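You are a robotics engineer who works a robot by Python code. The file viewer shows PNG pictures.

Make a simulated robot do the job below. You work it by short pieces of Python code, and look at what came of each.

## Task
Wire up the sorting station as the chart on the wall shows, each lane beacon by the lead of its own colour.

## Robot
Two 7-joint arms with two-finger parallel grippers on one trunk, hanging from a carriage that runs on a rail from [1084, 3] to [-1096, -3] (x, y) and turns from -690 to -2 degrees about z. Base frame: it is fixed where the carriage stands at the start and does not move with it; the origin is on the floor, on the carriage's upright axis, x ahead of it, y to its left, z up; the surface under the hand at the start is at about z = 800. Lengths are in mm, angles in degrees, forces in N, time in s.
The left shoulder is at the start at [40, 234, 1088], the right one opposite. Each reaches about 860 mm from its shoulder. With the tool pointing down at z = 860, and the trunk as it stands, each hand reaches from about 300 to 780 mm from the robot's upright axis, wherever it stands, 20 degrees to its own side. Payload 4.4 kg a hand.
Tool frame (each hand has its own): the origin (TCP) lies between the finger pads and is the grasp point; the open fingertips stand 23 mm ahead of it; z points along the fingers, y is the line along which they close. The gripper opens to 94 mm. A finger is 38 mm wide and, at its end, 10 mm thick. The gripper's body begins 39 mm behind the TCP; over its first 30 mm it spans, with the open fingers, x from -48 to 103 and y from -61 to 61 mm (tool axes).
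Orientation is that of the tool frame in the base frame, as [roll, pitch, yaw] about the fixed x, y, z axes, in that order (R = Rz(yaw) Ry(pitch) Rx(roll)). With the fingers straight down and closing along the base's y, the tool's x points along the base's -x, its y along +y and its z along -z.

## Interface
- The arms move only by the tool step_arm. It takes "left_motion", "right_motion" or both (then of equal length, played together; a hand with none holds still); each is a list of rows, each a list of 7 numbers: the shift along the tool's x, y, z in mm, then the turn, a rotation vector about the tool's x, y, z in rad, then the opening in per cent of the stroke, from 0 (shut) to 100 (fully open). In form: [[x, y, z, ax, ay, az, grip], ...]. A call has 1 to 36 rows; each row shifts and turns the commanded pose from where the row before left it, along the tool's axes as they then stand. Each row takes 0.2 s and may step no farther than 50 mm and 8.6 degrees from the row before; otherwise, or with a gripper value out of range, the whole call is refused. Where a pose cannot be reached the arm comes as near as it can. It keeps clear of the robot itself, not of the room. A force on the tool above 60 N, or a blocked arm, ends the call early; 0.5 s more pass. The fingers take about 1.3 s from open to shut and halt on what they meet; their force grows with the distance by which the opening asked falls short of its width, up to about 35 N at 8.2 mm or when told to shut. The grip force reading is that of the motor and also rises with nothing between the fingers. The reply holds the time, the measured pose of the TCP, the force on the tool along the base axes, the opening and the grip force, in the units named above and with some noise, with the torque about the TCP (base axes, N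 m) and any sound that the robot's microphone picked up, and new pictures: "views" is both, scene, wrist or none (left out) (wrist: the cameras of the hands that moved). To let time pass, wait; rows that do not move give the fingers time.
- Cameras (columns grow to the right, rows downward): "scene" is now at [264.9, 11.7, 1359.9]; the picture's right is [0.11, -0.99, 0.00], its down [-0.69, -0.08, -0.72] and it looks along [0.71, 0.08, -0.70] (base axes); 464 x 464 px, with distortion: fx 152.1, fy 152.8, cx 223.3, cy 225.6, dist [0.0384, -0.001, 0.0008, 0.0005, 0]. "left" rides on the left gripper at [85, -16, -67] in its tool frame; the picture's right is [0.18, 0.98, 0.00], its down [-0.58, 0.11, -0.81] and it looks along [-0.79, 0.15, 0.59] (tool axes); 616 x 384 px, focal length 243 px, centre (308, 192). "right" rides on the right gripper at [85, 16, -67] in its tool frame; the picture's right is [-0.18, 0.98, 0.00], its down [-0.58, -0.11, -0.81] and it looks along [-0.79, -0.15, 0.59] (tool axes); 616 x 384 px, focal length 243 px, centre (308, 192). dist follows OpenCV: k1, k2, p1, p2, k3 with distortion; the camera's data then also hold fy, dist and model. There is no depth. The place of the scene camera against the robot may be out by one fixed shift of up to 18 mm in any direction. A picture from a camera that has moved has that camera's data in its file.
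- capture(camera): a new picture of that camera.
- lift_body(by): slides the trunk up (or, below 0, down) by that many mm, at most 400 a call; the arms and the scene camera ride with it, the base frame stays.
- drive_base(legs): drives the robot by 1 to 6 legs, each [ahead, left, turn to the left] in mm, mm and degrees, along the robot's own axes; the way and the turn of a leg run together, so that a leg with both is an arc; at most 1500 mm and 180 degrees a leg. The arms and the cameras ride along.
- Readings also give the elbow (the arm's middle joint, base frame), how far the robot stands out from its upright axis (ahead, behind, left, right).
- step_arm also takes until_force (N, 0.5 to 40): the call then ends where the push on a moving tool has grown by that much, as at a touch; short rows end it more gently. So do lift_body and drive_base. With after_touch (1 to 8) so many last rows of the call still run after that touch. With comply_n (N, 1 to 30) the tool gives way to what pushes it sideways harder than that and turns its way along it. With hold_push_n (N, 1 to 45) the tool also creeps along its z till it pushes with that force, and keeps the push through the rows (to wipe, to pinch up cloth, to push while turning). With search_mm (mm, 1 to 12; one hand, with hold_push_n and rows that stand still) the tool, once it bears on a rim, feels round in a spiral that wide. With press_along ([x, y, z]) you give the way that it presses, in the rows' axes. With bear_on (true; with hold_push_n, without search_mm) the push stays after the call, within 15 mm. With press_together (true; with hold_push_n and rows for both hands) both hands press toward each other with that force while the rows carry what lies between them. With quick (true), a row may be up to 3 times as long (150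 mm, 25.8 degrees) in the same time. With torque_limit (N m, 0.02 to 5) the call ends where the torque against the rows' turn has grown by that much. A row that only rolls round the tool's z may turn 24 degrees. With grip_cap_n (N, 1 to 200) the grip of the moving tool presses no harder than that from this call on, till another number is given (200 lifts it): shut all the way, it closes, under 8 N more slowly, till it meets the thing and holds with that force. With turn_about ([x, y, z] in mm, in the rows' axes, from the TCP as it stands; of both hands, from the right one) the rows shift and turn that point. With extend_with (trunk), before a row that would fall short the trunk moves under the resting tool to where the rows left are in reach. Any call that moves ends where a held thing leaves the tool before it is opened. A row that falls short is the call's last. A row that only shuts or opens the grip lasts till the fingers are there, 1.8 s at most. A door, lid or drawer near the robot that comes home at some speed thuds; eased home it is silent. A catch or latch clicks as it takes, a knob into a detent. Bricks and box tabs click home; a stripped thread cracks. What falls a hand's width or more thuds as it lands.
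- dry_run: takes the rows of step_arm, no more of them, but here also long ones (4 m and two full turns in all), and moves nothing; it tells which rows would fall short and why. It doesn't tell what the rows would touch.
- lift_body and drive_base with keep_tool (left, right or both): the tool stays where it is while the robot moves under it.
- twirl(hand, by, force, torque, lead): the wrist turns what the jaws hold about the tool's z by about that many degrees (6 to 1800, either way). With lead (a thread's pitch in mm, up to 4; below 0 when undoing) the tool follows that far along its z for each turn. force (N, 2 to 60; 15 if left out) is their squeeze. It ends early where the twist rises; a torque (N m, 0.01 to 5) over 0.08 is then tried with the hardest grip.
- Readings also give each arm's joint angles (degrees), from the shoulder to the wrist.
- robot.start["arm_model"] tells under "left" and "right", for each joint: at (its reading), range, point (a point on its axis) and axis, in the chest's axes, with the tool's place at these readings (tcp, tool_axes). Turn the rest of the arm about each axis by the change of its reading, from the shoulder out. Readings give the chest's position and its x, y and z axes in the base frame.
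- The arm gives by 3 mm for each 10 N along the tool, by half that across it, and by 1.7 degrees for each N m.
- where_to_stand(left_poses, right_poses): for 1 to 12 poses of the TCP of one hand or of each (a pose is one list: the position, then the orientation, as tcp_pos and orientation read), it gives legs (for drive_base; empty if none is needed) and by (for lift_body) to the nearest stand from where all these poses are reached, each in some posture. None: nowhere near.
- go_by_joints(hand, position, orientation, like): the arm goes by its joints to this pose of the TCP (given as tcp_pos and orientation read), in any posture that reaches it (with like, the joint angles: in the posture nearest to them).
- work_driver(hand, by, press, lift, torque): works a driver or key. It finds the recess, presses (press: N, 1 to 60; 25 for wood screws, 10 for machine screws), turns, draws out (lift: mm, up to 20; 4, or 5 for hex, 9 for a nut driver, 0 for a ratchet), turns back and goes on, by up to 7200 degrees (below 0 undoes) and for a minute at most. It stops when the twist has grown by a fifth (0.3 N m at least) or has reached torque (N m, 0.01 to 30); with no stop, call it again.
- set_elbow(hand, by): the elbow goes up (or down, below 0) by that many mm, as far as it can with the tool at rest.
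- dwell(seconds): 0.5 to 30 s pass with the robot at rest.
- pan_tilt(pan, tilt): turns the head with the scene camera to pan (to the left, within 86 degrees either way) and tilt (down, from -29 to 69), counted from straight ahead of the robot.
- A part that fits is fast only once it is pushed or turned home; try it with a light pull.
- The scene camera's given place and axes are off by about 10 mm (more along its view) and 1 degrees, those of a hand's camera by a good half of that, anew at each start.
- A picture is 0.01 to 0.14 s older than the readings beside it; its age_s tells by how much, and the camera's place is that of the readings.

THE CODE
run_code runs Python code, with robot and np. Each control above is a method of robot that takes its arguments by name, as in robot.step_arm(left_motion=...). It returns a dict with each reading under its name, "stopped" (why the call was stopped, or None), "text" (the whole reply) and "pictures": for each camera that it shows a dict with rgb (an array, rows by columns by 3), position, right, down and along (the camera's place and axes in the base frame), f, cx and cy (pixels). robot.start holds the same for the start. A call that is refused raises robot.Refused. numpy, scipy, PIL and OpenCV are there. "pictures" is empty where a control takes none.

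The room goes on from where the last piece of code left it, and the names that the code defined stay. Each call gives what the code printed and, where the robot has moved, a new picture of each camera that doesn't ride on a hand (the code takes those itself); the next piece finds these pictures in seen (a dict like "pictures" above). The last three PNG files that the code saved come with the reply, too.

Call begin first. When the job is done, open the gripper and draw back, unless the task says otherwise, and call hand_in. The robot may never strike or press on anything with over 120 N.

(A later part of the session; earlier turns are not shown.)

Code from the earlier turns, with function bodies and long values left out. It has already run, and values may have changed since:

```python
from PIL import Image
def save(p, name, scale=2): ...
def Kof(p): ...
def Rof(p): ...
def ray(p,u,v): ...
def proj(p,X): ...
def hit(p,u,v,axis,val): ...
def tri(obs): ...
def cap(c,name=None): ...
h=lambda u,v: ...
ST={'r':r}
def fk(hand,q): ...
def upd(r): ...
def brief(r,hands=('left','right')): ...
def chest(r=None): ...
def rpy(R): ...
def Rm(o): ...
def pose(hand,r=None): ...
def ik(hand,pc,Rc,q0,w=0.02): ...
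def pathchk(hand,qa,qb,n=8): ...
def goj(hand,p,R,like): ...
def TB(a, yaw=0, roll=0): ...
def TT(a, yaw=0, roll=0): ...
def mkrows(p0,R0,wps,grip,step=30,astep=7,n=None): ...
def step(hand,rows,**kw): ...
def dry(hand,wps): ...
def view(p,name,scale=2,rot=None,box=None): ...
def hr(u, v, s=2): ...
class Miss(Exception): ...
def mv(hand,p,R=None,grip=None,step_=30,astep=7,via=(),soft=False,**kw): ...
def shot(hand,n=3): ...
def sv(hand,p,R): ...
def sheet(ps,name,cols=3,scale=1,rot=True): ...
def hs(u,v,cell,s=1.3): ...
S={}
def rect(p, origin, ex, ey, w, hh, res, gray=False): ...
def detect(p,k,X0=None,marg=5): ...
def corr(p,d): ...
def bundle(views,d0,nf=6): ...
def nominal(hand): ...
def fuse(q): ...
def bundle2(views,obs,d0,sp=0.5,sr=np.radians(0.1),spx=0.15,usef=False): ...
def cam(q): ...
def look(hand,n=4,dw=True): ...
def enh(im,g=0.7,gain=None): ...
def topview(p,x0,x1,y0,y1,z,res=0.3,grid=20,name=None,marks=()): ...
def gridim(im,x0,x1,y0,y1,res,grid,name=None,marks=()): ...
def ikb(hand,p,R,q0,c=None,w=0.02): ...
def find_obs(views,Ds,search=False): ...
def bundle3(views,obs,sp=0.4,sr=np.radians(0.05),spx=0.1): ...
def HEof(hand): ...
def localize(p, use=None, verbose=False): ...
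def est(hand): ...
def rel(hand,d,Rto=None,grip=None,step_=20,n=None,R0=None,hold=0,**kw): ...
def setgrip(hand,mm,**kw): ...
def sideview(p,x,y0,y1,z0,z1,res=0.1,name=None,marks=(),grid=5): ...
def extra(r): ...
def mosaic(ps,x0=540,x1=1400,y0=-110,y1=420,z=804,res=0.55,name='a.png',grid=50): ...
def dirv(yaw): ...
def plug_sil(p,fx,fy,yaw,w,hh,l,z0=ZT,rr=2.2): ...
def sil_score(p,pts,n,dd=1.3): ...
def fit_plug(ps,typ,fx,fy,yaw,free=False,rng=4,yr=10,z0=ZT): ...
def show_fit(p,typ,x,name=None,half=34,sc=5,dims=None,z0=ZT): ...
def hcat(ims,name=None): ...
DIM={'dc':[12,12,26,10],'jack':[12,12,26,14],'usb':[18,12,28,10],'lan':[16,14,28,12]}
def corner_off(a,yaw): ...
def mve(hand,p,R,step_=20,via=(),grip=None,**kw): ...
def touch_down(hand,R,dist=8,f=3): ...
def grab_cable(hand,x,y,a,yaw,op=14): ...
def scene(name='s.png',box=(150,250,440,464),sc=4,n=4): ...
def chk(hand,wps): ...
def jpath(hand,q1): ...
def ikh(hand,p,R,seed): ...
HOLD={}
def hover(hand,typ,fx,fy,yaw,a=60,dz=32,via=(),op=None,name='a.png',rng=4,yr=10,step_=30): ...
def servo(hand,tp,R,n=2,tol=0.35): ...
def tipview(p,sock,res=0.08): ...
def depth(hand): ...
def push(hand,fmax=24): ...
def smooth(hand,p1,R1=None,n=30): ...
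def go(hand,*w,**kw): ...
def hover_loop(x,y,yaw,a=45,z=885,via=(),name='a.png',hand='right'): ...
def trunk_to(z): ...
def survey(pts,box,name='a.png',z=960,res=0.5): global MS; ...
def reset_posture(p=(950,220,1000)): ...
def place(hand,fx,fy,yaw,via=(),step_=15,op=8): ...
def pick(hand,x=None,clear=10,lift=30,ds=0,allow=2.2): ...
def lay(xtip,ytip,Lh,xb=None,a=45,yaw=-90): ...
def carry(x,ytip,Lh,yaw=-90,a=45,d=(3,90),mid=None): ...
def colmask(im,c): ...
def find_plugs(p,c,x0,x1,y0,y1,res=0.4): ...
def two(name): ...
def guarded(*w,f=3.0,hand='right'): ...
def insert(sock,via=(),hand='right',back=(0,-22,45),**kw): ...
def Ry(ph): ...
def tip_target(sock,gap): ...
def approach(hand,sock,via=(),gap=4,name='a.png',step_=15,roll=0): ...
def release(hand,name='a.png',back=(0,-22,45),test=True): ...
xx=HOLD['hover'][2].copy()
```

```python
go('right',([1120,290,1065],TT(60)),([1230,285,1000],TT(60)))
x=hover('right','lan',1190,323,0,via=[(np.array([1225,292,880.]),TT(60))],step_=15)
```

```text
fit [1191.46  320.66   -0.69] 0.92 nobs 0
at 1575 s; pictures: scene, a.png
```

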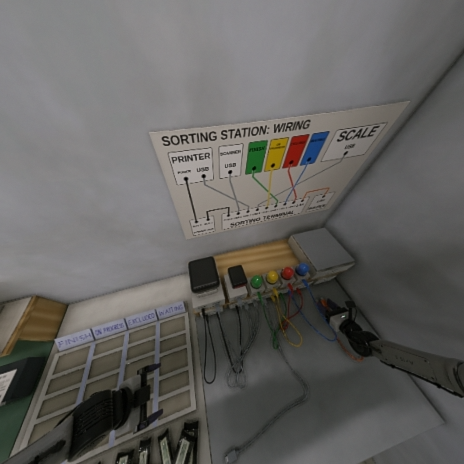

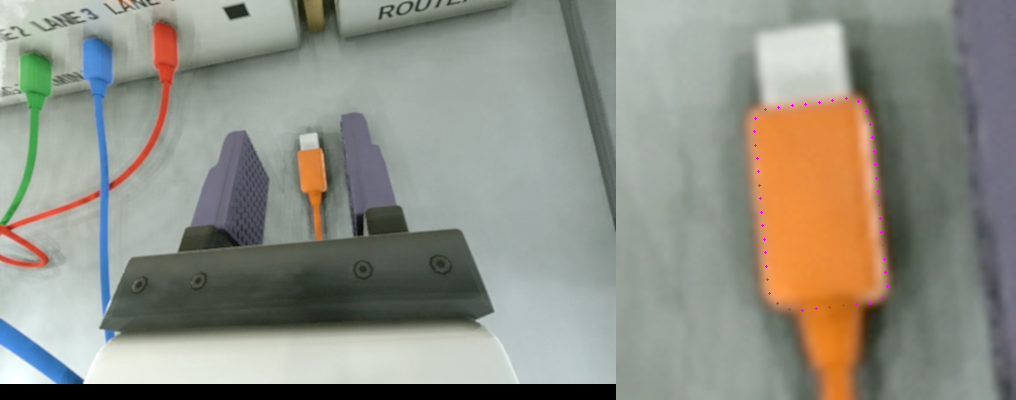

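```python
pick('right',clear=7,ds=-0.8)
HOLD['dz']-=0.2
guarded(([1192,338,866],TT(60)),([1165,340,866],TT(60)))
p=approach('right','LAN'); scene('c.png',(250,250,440,440),4)
```

```text
touch True [-0.48 -0.87  0.08]
width 14.8 34.8 [-0.1, -0.1, 0.6] tcp [-0.46 -0.99  0.18]
servo err [-0.38 -0.14  0.11] nobs 1 ang [ 0.31 -0.33  0.21] F [0.0, 0.4, -0.5] w 14.8
at 1592 s; pictures: scene, a.png, c.png
```

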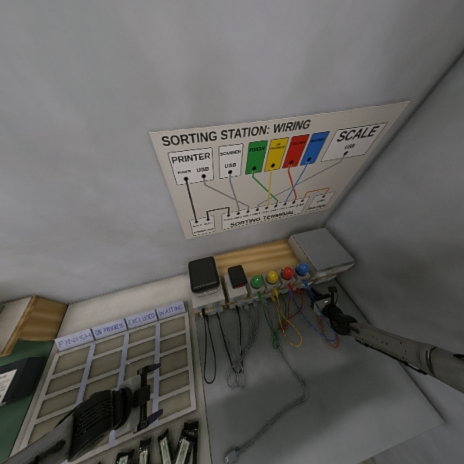

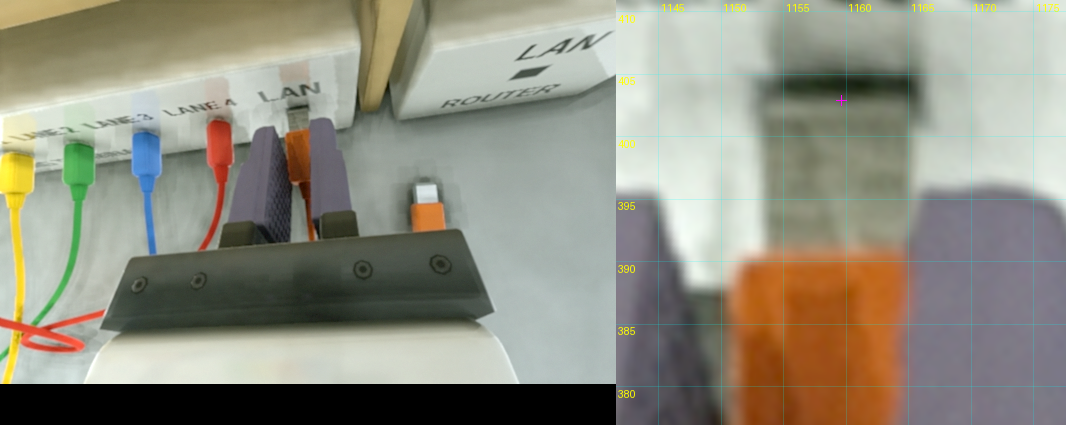

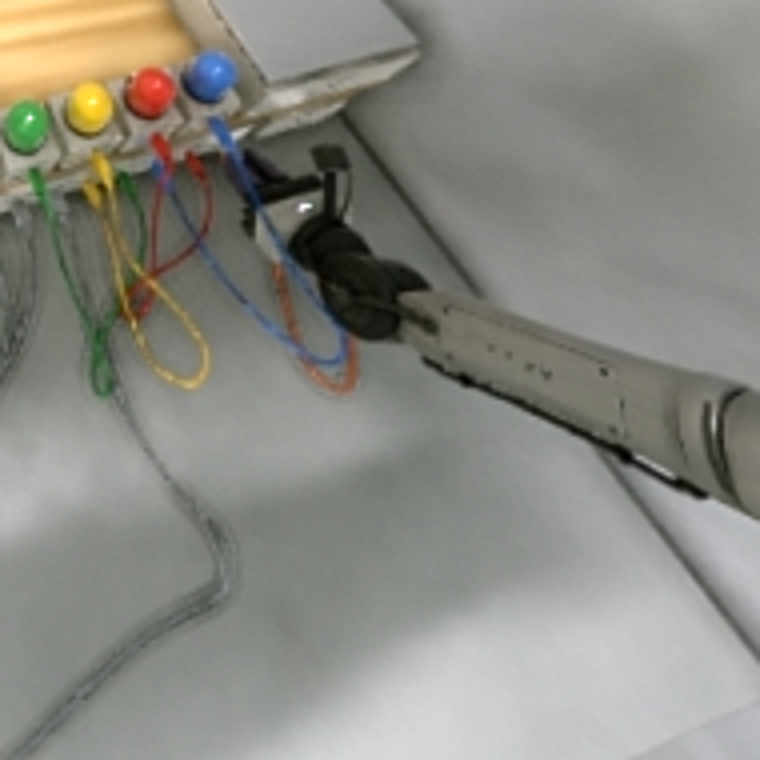

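```python
DIM['lan']=[15,14,28,14]; HOLD['ahead']+=0.6
rel('right',[0,-5,0],R0=HOLD['Ri'])
p=servo('right',tip_target('LAN',6),HOLD['Ri']); tipview(p,'LAN').save('c.png')
rel('right',[0,2,0],R0=HOLD['Ri'])
ok=push('right'); print(ok)
if ok: release('right',back=(55,-10,15))
```

```text
servo err [-0.25  0.02  0.12] nobs 2 ang [ 0.31 -0.27  0.19] F [0.0, 0.5, 0.3] w 14.8
stage1 True depth 6.6 [0.1, -2.4, 0.4] []
   6.7 [-0.3, -6.1, 2.3] []
   9.4 [-1.5, -7.3, 3.8] []
   9.0 [-0.6, -11.5, 6.0] []
   12.7 [-0.3, -9.3, 1.5] ['heard: snap']
   13.0 [0.2, -10.5, 3.2] []
   13.1 [-0.6, -16.3, 6.0] []
True
pull test: F [0.9, 1.7, -4.9] depth 13.1 -> 13.8
[-0.3, -0.7, -0.1] None
at 1618 s; pictures: scene, c.png, a.png
```

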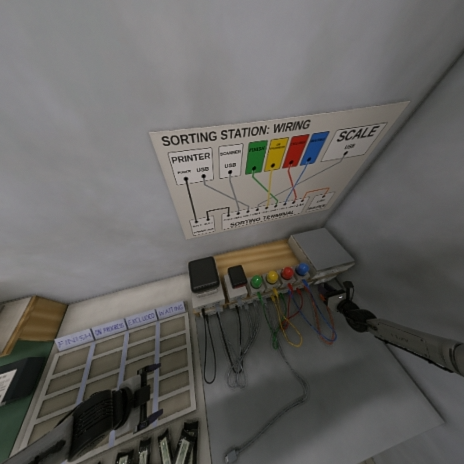

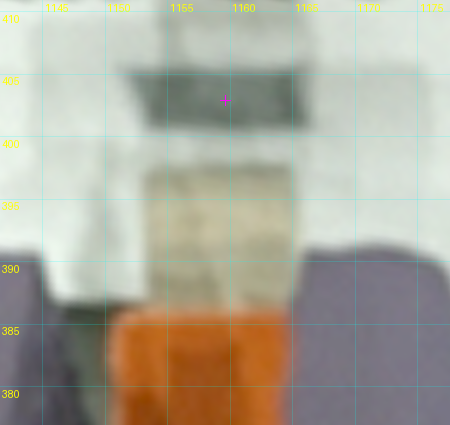

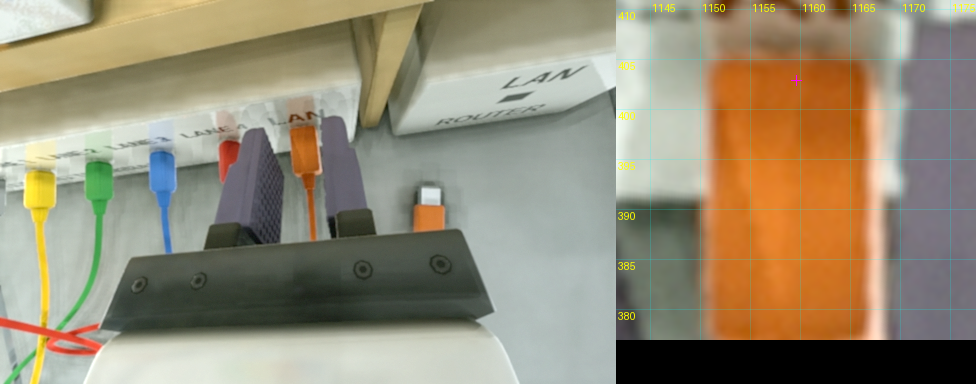

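```python
go('right',([1235,315,905],TT(60)),grip=80); p=localize(look('right',2))
c=find_plugs(p,'orange',1195,1300,290,400); print(c)
if len(c)==1: x=hover('right','lan',*c[0][:3],dz=36,step_=15)
else: view(p,'a.png',1.5)
```

```text
[(1236.6, 349.8, -8.1, 462.0)]
fit [1237.52  349.23   -9.42] 0.83 nobs 1
at 1621 s; pictures: scene, a.png
```

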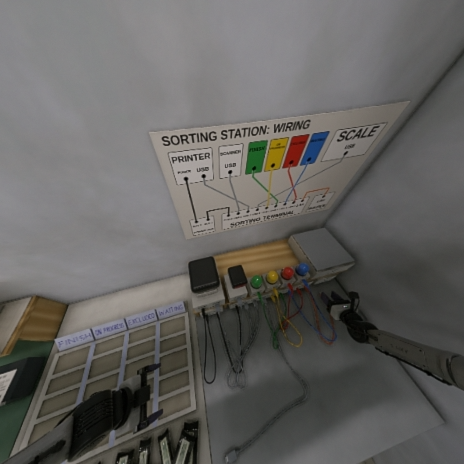

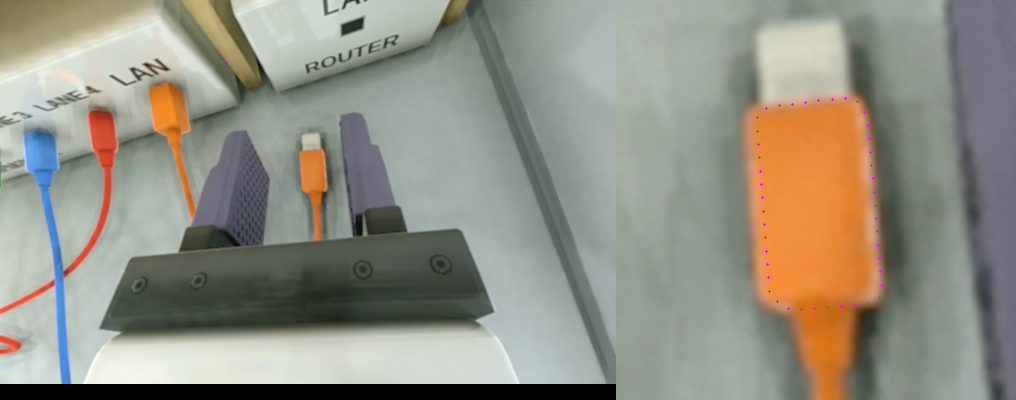

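```python
import inspect
print(brief(ST['r']))
print(HOLD)
print(S)
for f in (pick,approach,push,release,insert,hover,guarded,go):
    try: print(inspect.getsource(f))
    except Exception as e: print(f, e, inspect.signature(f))
two('a.png')
```

```text
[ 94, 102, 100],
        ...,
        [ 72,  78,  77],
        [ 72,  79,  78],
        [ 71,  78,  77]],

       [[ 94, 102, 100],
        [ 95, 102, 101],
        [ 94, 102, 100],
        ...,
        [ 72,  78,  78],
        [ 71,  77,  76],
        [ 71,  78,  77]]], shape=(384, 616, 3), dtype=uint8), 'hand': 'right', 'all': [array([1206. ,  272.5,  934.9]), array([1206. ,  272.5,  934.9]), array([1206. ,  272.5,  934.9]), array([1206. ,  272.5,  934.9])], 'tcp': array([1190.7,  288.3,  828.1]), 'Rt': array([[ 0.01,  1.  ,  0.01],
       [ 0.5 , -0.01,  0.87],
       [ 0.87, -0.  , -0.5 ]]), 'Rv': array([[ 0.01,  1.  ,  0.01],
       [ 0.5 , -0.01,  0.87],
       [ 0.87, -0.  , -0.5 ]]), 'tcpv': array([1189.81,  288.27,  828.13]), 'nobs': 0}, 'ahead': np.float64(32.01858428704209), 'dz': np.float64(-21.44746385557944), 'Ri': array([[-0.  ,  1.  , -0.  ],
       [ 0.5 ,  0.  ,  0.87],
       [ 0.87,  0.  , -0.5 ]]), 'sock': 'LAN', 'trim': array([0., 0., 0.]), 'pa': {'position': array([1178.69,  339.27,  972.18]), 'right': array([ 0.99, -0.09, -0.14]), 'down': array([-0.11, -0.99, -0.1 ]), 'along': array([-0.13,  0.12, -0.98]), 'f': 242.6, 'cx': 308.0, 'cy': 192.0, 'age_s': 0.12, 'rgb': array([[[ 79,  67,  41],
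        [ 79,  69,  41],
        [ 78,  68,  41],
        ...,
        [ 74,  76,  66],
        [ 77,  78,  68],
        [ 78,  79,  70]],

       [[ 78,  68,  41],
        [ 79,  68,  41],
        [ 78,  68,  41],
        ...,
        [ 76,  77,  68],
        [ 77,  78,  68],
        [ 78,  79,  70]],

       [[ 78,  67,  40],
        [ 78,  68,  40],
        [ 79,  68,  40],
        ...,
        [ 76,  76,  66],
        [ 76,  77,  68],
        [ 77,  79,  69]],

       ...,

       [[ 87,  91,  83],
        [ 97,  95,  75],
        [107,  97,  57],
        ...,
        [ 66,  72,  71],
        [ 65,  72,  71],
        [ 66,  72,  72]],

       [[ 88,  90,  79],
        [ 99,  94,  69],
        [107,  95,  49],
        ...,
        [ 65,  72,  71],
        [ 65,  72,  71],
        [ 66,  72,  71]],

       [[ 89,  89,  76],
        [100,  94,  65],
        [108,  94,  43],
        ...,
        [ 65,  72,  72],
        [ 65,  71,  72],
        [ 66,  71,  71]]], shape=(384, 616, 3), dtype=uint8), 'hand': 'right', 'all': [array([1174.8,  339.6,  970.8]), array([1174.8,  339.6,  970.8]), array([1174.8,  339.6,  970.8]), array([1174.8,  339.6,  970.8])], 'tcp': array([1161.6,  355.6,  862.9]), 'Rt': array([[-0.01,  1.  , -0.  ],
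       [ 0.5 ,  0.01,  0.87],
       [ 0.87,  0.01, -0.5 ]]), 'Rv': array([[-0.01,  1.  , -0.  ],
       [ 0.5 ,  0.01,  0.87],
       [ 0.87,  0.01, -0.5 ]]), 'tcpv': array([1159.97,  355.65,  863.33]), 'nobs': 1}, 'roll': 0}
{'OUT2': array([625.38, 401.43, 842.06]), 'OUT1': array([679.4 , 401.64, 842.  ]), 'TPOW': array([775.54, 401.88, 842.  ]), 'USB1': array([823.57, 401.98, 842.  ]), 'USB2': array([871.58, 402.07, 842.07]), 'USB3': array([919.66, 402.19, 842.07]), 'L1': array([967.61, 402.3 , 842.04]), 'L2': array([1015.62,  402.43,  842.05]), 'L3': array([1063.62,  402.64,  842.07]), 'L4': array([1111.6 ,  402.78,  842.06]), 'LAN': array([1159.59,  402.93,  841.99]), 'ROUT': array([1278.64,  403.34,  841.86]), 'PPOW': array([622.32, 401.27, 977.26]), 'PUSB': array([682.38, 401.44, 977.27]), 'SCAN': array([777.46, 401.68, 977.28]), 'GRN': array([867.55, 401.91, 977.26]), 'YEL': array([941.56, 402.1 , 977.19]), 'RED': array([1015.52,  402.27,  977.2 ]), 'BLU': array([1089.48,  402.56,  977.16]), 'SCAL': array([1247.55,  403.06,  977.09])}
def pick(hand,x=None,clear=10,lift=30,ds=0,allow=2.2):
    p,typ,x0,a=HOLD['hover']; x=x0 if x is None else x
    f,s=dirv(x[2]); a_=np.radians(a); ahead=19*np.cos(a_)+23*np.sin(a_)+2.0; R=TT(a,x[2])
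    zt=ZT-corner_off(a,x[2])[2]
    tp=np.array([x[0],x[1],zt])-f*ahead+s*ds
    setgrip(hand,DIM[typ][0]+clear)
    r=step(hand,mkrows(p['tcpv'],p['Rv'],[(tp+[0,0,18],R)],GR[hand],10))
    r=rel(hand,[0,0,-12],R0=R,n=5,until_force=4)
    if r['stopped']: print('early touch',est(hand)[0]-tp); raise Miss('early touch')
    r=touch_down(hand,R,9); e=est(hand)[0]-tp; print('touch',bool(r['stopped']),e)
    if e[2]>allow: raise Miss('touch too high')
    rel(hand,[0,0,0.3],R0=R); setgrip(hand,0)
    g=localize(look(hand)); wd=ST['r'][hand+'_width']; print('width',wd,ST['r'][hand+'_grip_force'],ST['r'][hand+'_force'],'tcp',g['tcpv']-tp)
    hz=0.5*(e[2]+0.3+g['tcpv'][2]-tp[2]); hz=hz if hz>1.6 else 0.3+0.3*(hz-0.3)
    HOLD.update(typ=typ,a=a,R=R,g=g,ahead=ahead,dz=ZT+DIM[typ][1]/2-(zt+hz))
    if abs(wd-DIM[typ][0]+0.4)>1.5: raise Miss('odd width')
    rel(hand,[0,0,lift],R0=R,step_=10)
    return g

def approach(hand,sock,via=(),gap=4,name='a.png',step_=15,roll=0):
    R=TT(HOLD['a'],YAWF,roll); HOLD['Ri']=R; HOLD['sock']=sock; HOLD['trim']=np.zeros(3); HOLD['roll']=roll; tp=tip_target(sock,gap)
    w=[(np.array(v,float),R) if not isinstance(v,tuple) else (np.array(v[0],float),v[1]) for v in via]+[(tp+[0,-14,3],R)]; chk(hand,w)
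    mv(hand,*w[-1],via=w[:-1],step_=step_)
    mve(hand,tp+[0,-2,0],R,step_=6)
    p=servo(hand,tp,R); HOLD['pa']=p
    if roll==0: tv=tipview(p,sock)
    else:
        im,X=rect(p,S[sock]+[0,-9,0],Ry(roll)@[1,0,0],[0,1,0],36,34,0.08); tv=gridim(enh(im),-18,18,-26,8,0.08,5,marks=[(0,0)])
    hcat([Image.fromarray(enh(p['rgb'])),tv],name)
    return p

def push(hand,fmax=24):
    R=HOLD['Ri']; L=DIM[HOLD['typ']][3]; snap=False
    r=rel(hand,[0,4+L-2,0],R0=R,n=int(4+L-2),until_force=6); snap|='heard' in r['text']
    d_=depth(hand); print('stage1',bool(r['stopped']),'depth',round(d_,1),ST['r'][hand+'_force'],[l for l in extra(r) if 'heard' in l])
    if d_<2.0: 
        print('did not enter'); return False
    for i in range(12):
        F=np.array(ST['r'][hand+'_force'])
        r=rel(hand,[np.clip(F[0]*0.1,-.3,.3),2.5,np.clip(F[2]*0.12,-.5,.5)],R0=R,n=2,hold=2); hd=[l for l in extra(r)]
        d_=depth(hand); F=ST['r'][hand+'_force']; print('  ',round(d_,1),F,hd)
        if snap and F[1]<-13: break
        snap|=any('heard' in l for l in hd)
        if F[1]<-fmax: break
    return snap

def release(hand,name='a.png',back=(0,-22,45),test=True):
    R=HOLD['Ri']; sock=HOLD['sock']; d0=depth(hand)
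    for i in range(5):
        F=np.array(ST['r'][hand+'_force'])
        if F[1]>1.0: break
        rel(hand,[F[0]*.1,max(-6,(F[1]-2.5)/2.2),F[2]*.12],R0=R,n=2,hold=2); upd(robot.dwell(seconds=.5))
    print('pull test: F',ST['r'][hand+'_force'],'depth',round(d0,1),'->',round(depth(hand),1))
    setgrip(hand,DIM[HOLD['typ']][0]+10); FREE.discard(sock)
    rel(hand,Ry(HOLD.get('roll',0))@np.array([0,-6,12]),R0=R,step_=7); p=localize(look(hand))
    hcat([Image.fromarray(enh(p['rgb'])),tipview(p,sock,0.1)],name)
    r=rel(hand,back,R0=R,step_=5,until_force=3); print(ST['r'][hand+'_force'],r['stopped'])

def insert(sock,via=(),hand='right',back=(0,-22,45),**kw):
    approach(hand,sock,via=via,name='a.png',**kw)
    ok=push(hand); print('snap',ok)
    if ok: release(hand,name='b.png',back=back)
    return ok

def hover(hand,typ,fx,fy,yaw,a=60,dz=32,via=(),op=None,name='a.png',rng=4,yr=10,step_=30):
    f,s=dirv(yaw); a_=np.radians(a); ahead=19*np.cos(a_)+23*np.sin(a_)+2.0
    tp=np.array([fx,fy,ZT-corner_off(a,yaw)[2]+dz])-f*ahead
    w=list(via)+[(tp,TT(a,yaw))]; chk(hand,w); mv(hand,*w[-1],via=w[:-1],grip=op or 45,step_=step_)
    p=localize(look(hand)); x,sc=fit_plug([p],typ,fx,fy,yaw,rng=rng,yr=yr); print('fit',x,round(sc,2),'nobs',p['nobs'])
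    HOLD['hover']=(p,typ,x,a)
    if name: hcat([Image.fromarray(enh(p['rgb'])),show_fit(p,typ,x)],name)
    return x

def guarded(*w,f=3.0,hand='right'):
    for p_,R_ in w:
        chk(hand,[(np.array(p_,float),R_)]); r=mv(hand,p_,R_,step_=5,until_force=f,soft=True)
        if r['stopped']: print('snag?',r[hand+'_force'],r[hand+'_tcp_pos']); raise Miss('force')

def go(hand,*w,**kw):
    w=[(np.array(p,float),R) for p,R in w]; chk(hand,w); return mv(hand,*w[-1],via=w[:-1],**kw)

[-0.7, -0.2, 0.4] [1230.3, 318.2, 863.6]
at 1622 s; pictures: scene, a.png
```

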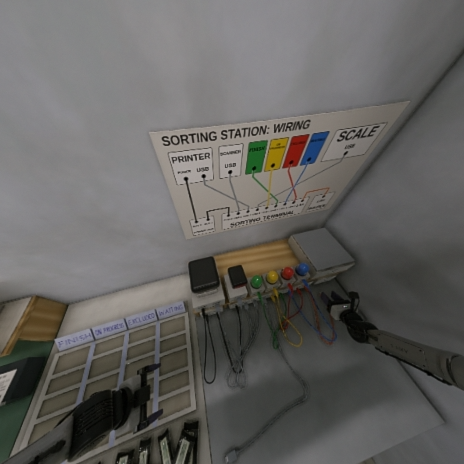

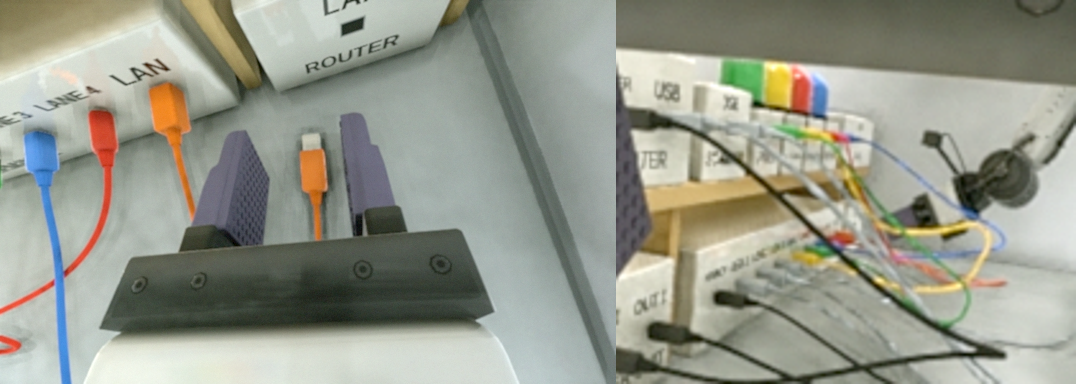

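```python
g=pick('right',clear=9,ds=-0.8); HOLD['dz']-=0.2; HOLD['ahead']+=0.6
print(HOLD['dz'],HOLD['ahead'],brief(ST['r']))
two('a.png')
```

```text
touch True [-1.16 -0.36 -0.27]
width 14.8 35.1 [-0.6, 0.9, -0.2] tcp [-1.2  -0.4  -0.27]
t 1630.3 stopped None base [650.8, 4.3, 90.3] chest [653.4, 2.4, 1427.4] out [343.0, 94.0, 637.0, 635.0]
  left [430.2, 222.1, 963.5] [-179.8, 29.9, -175.0] F [0.6, -0.3, -0.3] w 94.0 gf 0.0 q [32.6, 67.1, -94.8, 126.6, 41.1, -33.2, -15.8] elb [87.2, 125.5, 1276.5]
  right [1231.7, 318.1, 858.3] [-179.8, -60.0, 80.3] F [1.2, 1.0, -0.1] w 14.8 gf 35.0 q [-9.3, 62.7, -51.0, 73.6, -83.4, -34.5, -17.4] elb [1208.3, 31.4, 1230.1]
-21.328791841679344 32.01858428704209 None
[-0.2, 0.0, -0.1] [1231.6, 318.2, 857.8]
at 1631 s; pictures: scene, a.png
```

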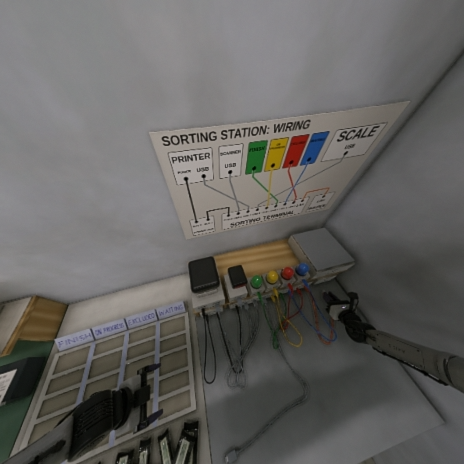

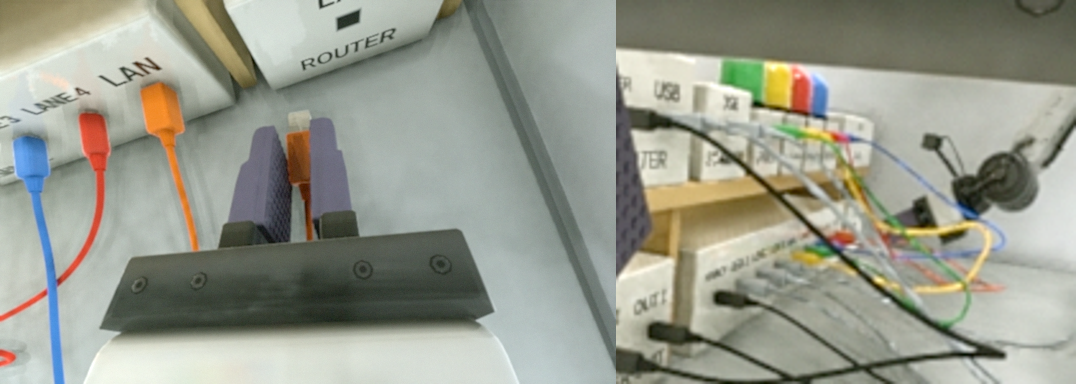

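```python
p=approach('right','ROUT',via=[[1275,330,868]],gap=5); brief(ST['r'])
```

```text
servo err [-0.06  0.03 -0.28] nobs 1 ang [-0.47 -0.03 -0.02] F [0.2, -0.3, 0.0] w 14.8
t 1636.3 stopped None base [650.8, 4.3, 90.3] chest [653.4, 2.4, 1427.4] out [374.0, 94.0, 637.0, 677.0]
  left [430.1, 222.1, 963.6] [-179.8, 29.9, -175.0] F [0.4, -0.6, 0.4] w 94.0 gf 0.1 q [32.6, 67.1, -94.8, 126.6, 41.1, -33.2, -15.8] elb [87.2, 125.5, 1276.5]
  right [1280.5, 352.4, 863.3] [179.8, -59.5, 90.3] F [0.2, -0.3, 0.0] w 14.8 gf 34.4 q [3.5, 62.8, -62.1, 57.9, -113.6, -33.2, 13.6] elb [1207.3, 73.3, 1232.8]
at 1636 s; pictures: scene, a.png
```

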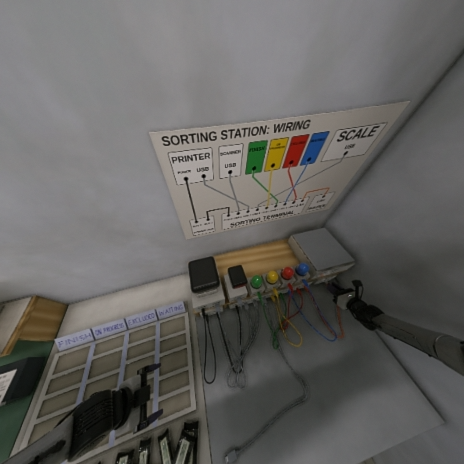

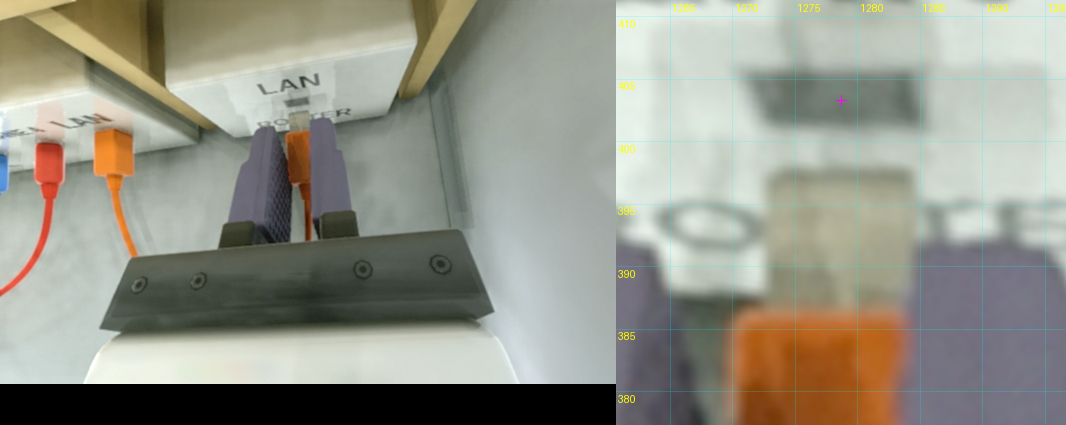

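```python
ok=push('right'); print('snap',ok)
if ok: release('right',name='b.png')
```

```text
stage1 True depth 3.2 [-0.9, 0.2, 0.5] []
   3.9 [-2.0, -3.0, 1.2] []
   5.0 [-1.6, -3.5, 2.0] []
   8.1 [-1.7, -4.3, 1.9] []
   8.6 [-1.2, -7.0, 1.5] []
   8.8 [-3.2, -9.8, 5.4] []
   9.2 [-1.6, -10.8, 2.9] []
   14.4 [-0.5, -9.1, 1.1] ['heard: snap']
   14.7 [-1.1, -12.8, 1.5] []
   14.7 [-1.9, -16.1, 3.0] []
snap True
pull test: F [2.9, 2.0, -4.6] depth 14.7 -> 14.3
[0.1, -0.3, -0.7] None
at 1663 s; pictures: scene, b.png
```

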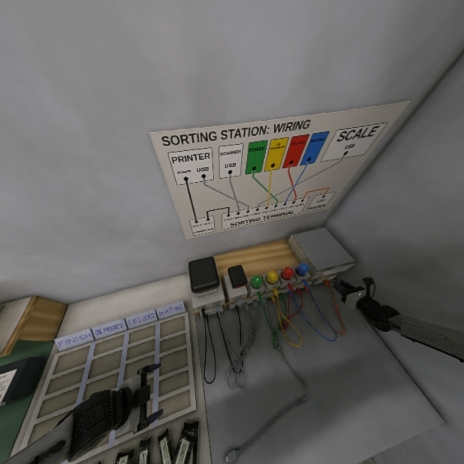

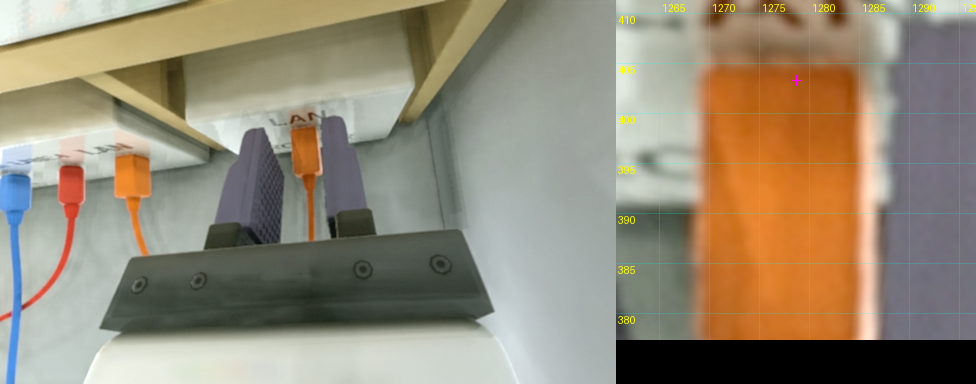

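```python
guarded(([1280,260,960],TT(60,0)),([1270,150,1020],TT(60,0)))
brief(ST['r'])
two('a.png')
```

```text
t 1673.3 stopped None base [650.8, 4.3, 90.3] chest [654.5, 2.5, 1426.7] out [287.0, 94.0, 637.0, 684.0]
  left [429.5, 220.4, 965.0] [-179.7, 30.0, -175.0] F [-0.1, 0.3, 1.0] w 94.0 gf 0.1 q [32.6, 67.1, -94.8, 126.6, 41.1, -33.2, -15.8] elb [86.7, 128.0, 1279.7]
  right [1270.9, 149.5, 1020.8] [179.4, -60.0, 90.5] F [0.2, -0.4, 0.4] w 24.7 gf 0.1 q [-27.8, 95.1, -70.6, 99.1, -86.1, -68.5, -4.8] elb [1265.6, 56.9, 1425.5]
[0.5, -0.4, 0.0] [1270.8, 149.5, 1020.6]
at 1674 s; pictures: scene, a.png
```

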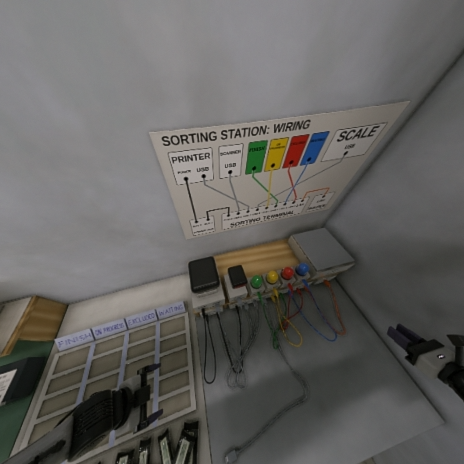

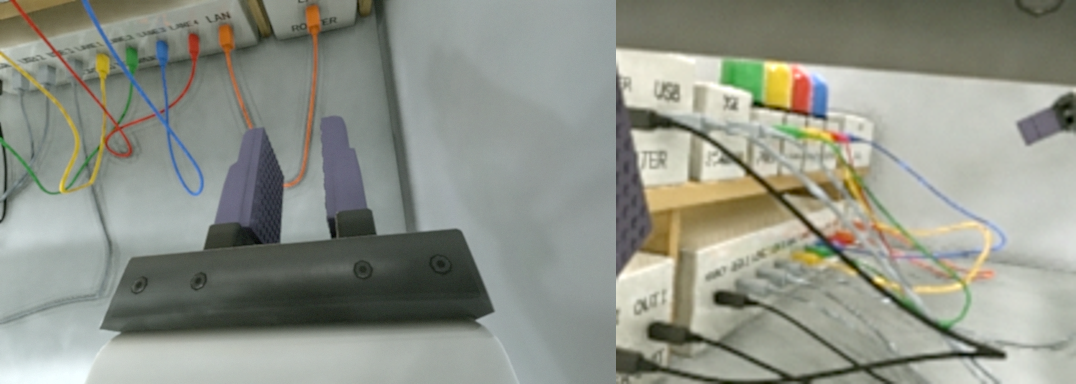

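```python
go('right',([1000,90,1030],TT(60,10)),([800,50,990],TT(55,35)),grip=60)
p=look('right',2); 
go('right',([690,20,930],TT(55,65)),grip=60)
p2=look('right',2)
brief(ST['r'])
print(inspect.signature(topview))
topview(p2,560,760,-70,90,805,0.3,20,'b.png')
hcat([Image.fromarray(enh(p['rgb'])),Image.fromarray(enh(p2['rgb']))],'a.png')
```

```text
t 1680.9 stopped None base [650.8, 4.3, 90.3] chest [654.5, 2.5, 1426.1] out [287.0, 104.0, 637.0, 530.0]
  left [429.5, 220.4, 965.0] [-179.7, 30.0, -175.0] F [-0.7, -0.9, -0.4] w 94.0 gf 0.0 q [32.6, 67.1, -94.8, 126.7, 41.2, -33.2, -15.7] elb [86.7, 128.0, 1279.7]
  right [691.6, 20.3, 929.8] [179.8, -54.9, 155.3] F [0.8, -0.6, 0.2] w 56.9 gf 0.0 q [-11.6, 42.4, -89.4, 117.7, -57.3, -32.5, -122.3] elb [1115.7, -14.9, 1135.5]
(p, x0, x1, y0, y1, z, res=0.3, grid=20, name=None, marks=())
at 1681 s; pictures: scene, b.png, a.png
```

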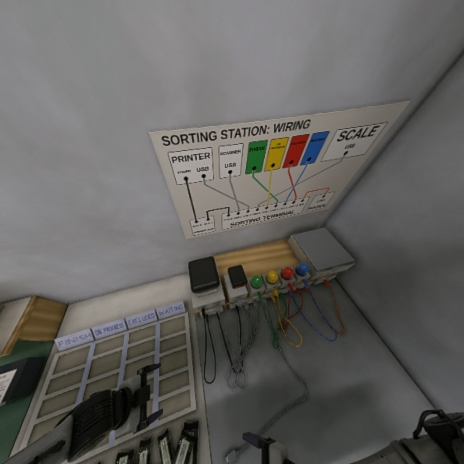

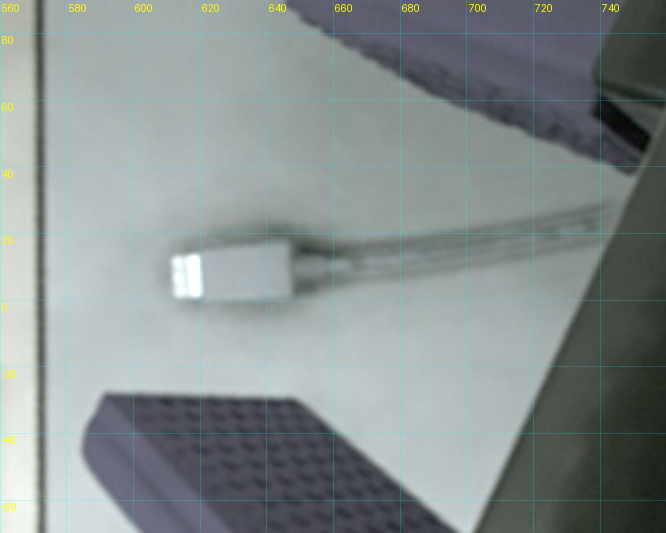

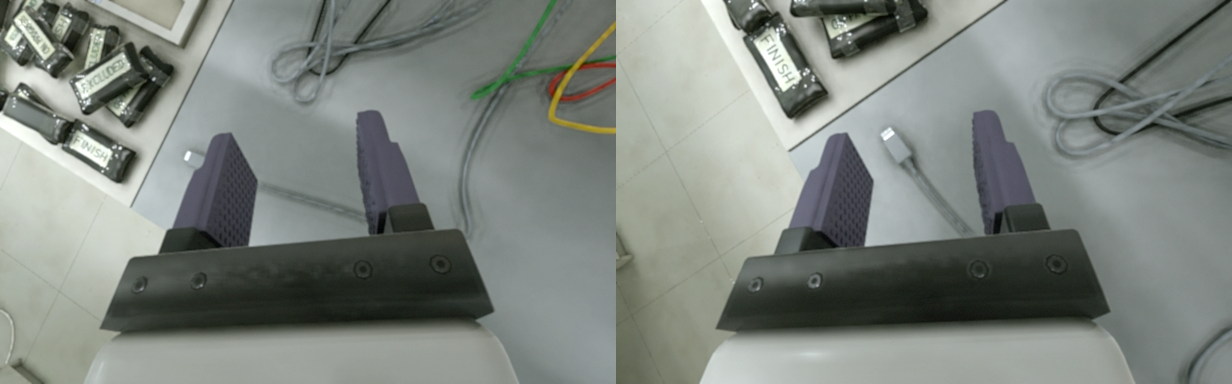

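```python
print([ (j['range']) for j in robot.start['arm_model']['right']['joints']] if 'joints' in robot.start['arm_model']['right'] else robot.start['arm_model']['right'].keys())
x=hover('right','usb',620.5,7.5,94.5,via=[(np.array([670,12,900.]),TT(60,85))]); brief(ST['r'])
```

```text
dict_keys(['at', 'range', 'point', 'axis', 'slides', 'tcp', 'tool_axes'])
fit [620.98   8.98  92.57] 0.65 nobs 0
t 1682.9 stopped None base [650.8, 4.3, 90.3] chest [654.5, 2.5, 1426.1] out [287.0, 94.0, 637.0, 491.0]
  left [429.6, 220.4, 964.9] [-179.7, 30.0, -175.0] F [-0.2, -0.3, -0.7] w 94.0 gf 0.0 q [32.6, 67.1, -94.8, 126.7, 41.2, -33.2, -15.7] elb [86.7, 128.0, 1279.7]
  right [651.2, 9.8, 861.4] [179.8, -60.0, -175.5] F [-0.1, 0.1, -0.3] w 41.8 gf 0.1 q [7.7, 33.8, -104.3, 101.0, -47.5, -9.7, -129.3] elb [1068.1, 82.9, 1099.1]
at 1683 s; pictures: scene, a.png
```

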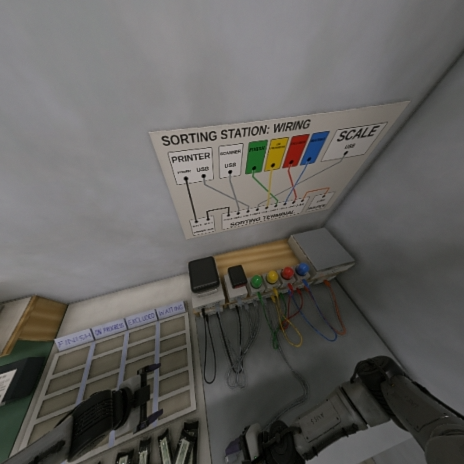

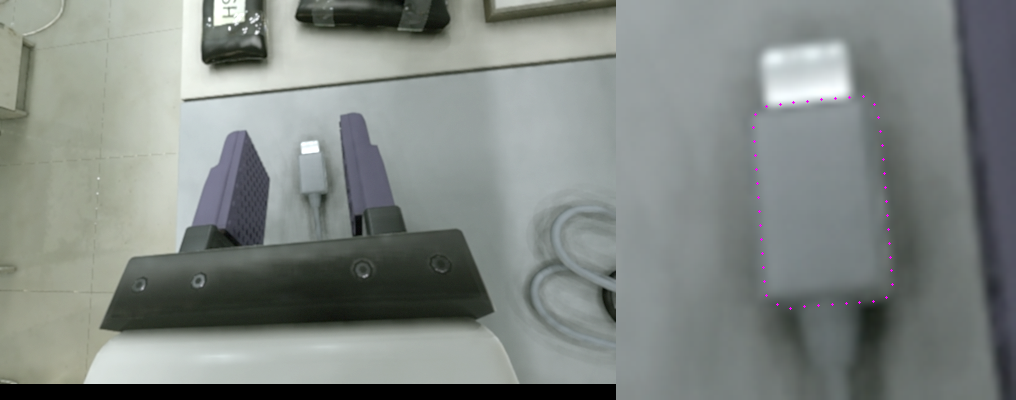

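```python
x=np.array(HOLD['hover'][2]); x[2]=93.2
g=pick('right',x=x,clear=9,ds=-0.8)
print(HOLD['dz'],HOLD['ahead']); brief(ST['r'])
two('a.png')
```

```text
touch True [0.4  0.4  0.69]
width 16.9 35.6 [0.5, -0.3, 1.0] tcp [ 0.64  0.91 -0.04]
-22.30619615868386 31.418584287042087
t 1690.9 stopped None base [650.8, 4.3, 90.3] chest [654.6, 2.6, 1426.1] out [287.0, 94.0, 637.0, 493.0]
  left [429.6, 220.5, 965.0] [-179.7, 30.0, -175.0] F [-0.1, 0.7, -0.5] w 94.0 gf 0.0 q [32.6, 67.1, -94.8, 126.7, 41.1, -33.2, -15.7] elb [85.7, 126.5, 1278.9]
  right [653.2, 10.2, 860.0] [179.7, -60.0, -176.9] F [-0.1, 0.1, -0.4] w 16.9 gf 35.2 q [5.7, 34.2, -102.1, 100.7, -49.6, -9.4, -128.0] elb [1073.4, 71.6, 1100.4]
[0.6, -0.7, 0.4] [652.8, 9.9, 859.9]
at 1692 s; pictures: scene, a.png
```

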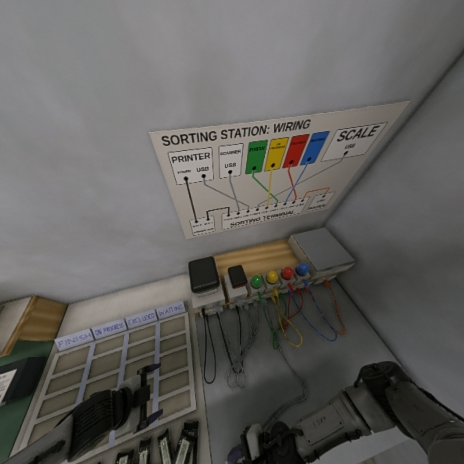

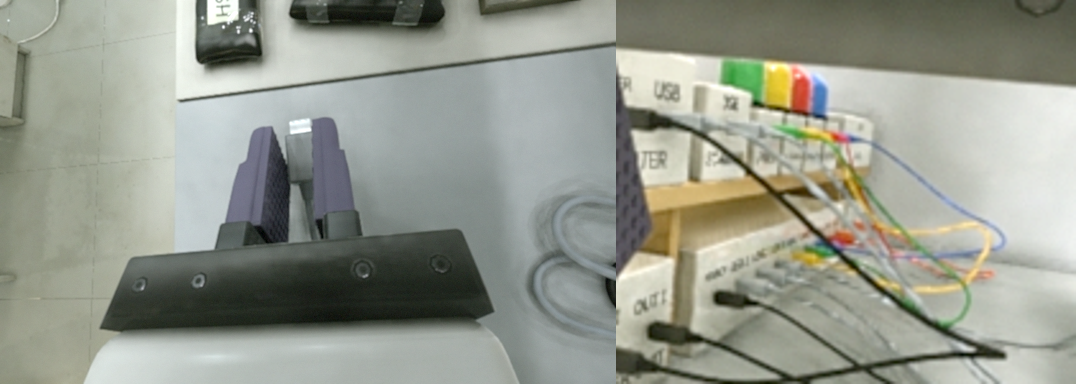

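```python
guarded(([700,20,930],TT(60,75)),([850,40,970],TT(60,45)),([1000,60,990],TT(60,20)))
brief(ST['r'])
scene('s.png'); two('a.png')
```

```text
t 1709.4 stopped None base [650.8, 4.3, 90.3] chest [654.5, 2.5, 1426.1] out [287.0, 136.0, 637.0, 665.0]
  left [429.5, 220.4, 965.0] [-179.7, 30.0, -175.0] F [0.3, 1.0, 0.7] w 94.0 gf 0.0 q [32.6, 67.1, -94.8, 126.7, 41.2, -33.2, -15.7] elb [83.5, 129.7, 1277.6]
  right [1000.8, 59.1, 989.6] [179.0, -60.0, 110.6] F [-0.3, -0.6, 0.2] w 16.9 gf 34.7 q [-35.8, 76.3, -70.0, 120.0, -95.8, -64.8, -50.4] elb [1241.2, -12.3, 1326.8]
[0.3, 0.4, -0.1] [1000.7, 59.0, 989.6]
at 1710 s; pictures: scene, s.png, a.png
```

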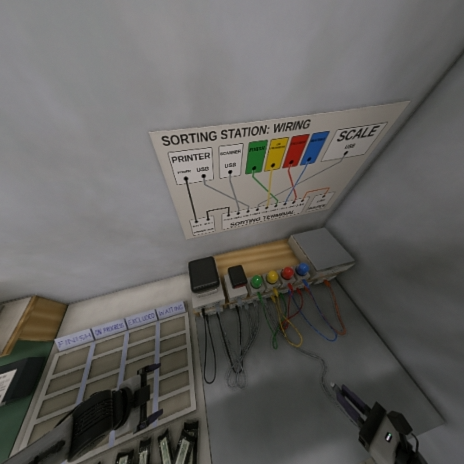

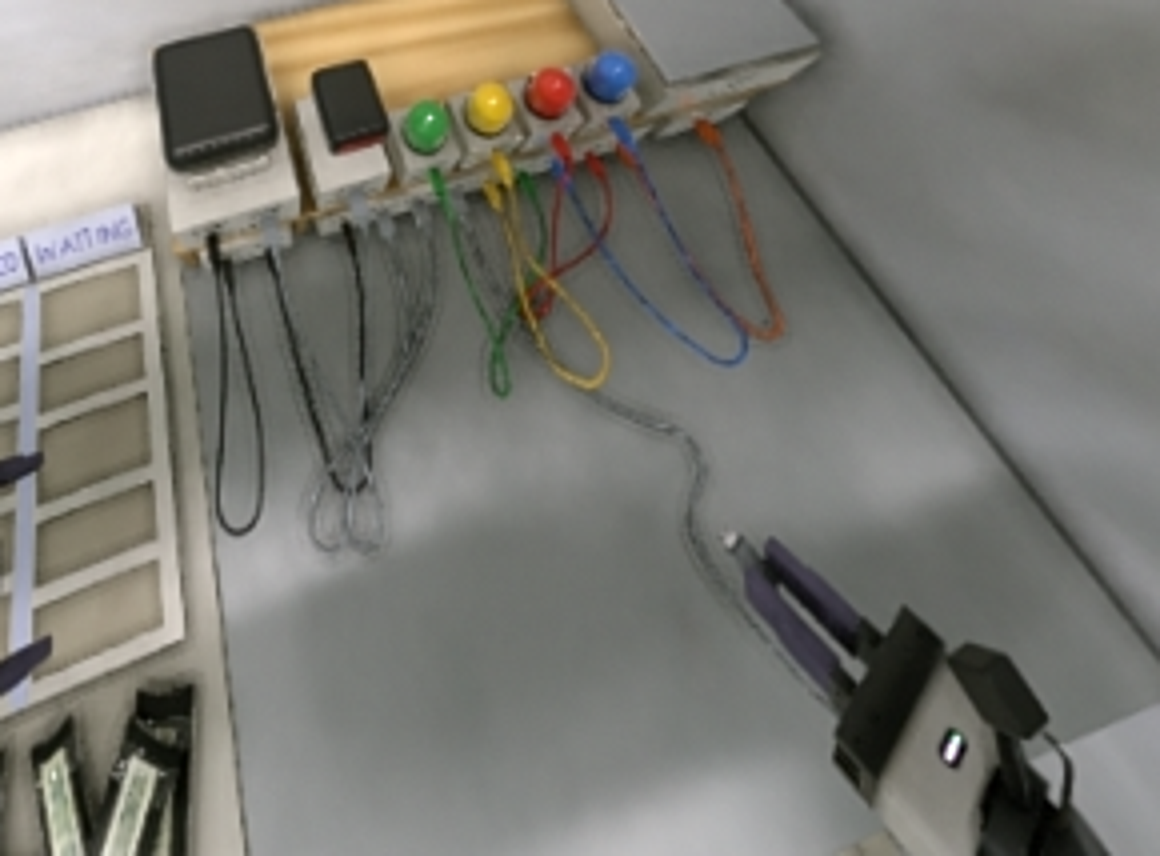

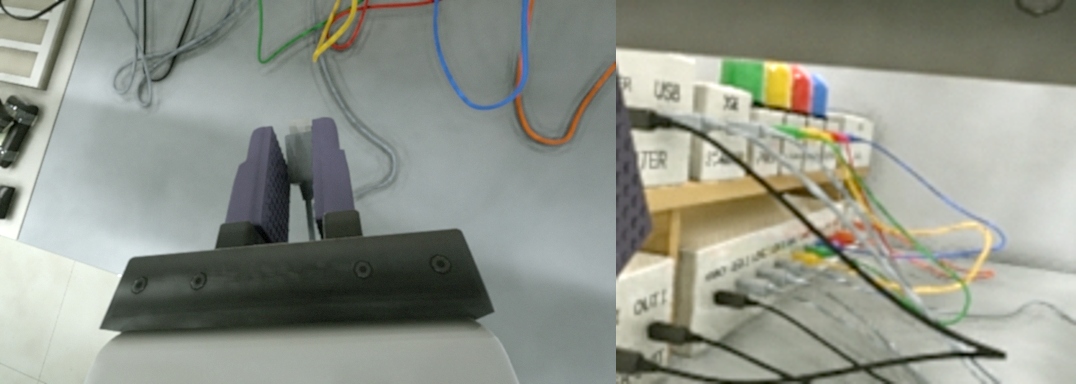

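```python
guarded(([1130,90,985],TT(60,8)),([1235,160,980],TT(60,0)))
brief(ST['r'])
scene('s.png'); two('a.png')
```

```text
t 1721.9 stopped None base [650.8, 4.3, 90.3] chest [654.5, 2.5, 1426.1] out [287.0, 94.0, 637.0, 667.0]
  left [429.5, 220.4, 965.0] [-179.7, 30.0, -175.0] F [-0.2, 1.1, 0.2] w 94.0 gf 0.1 q [32.6, 67.1, -94.8, 126.7, 41.2, -33.2, -15.7] elb [83.9, 128.4, 1278.6]
  right [1234.8, 160.7, 978.9] [-179.9, -60.1, 89.8] F [-0.5, -0.3, -0.7] w 16.9 gf 34.6 q [-30.6, 88.3, -62.8, 98.7, -85.2, -63.9, -11.3] elb [1258.8, 39.4, 1386.5]
[0.1, -0.3, 0.5] [1234.7, 160.6, 978.9]
at 1723 s; pictures: scene, s.png, a.png
```

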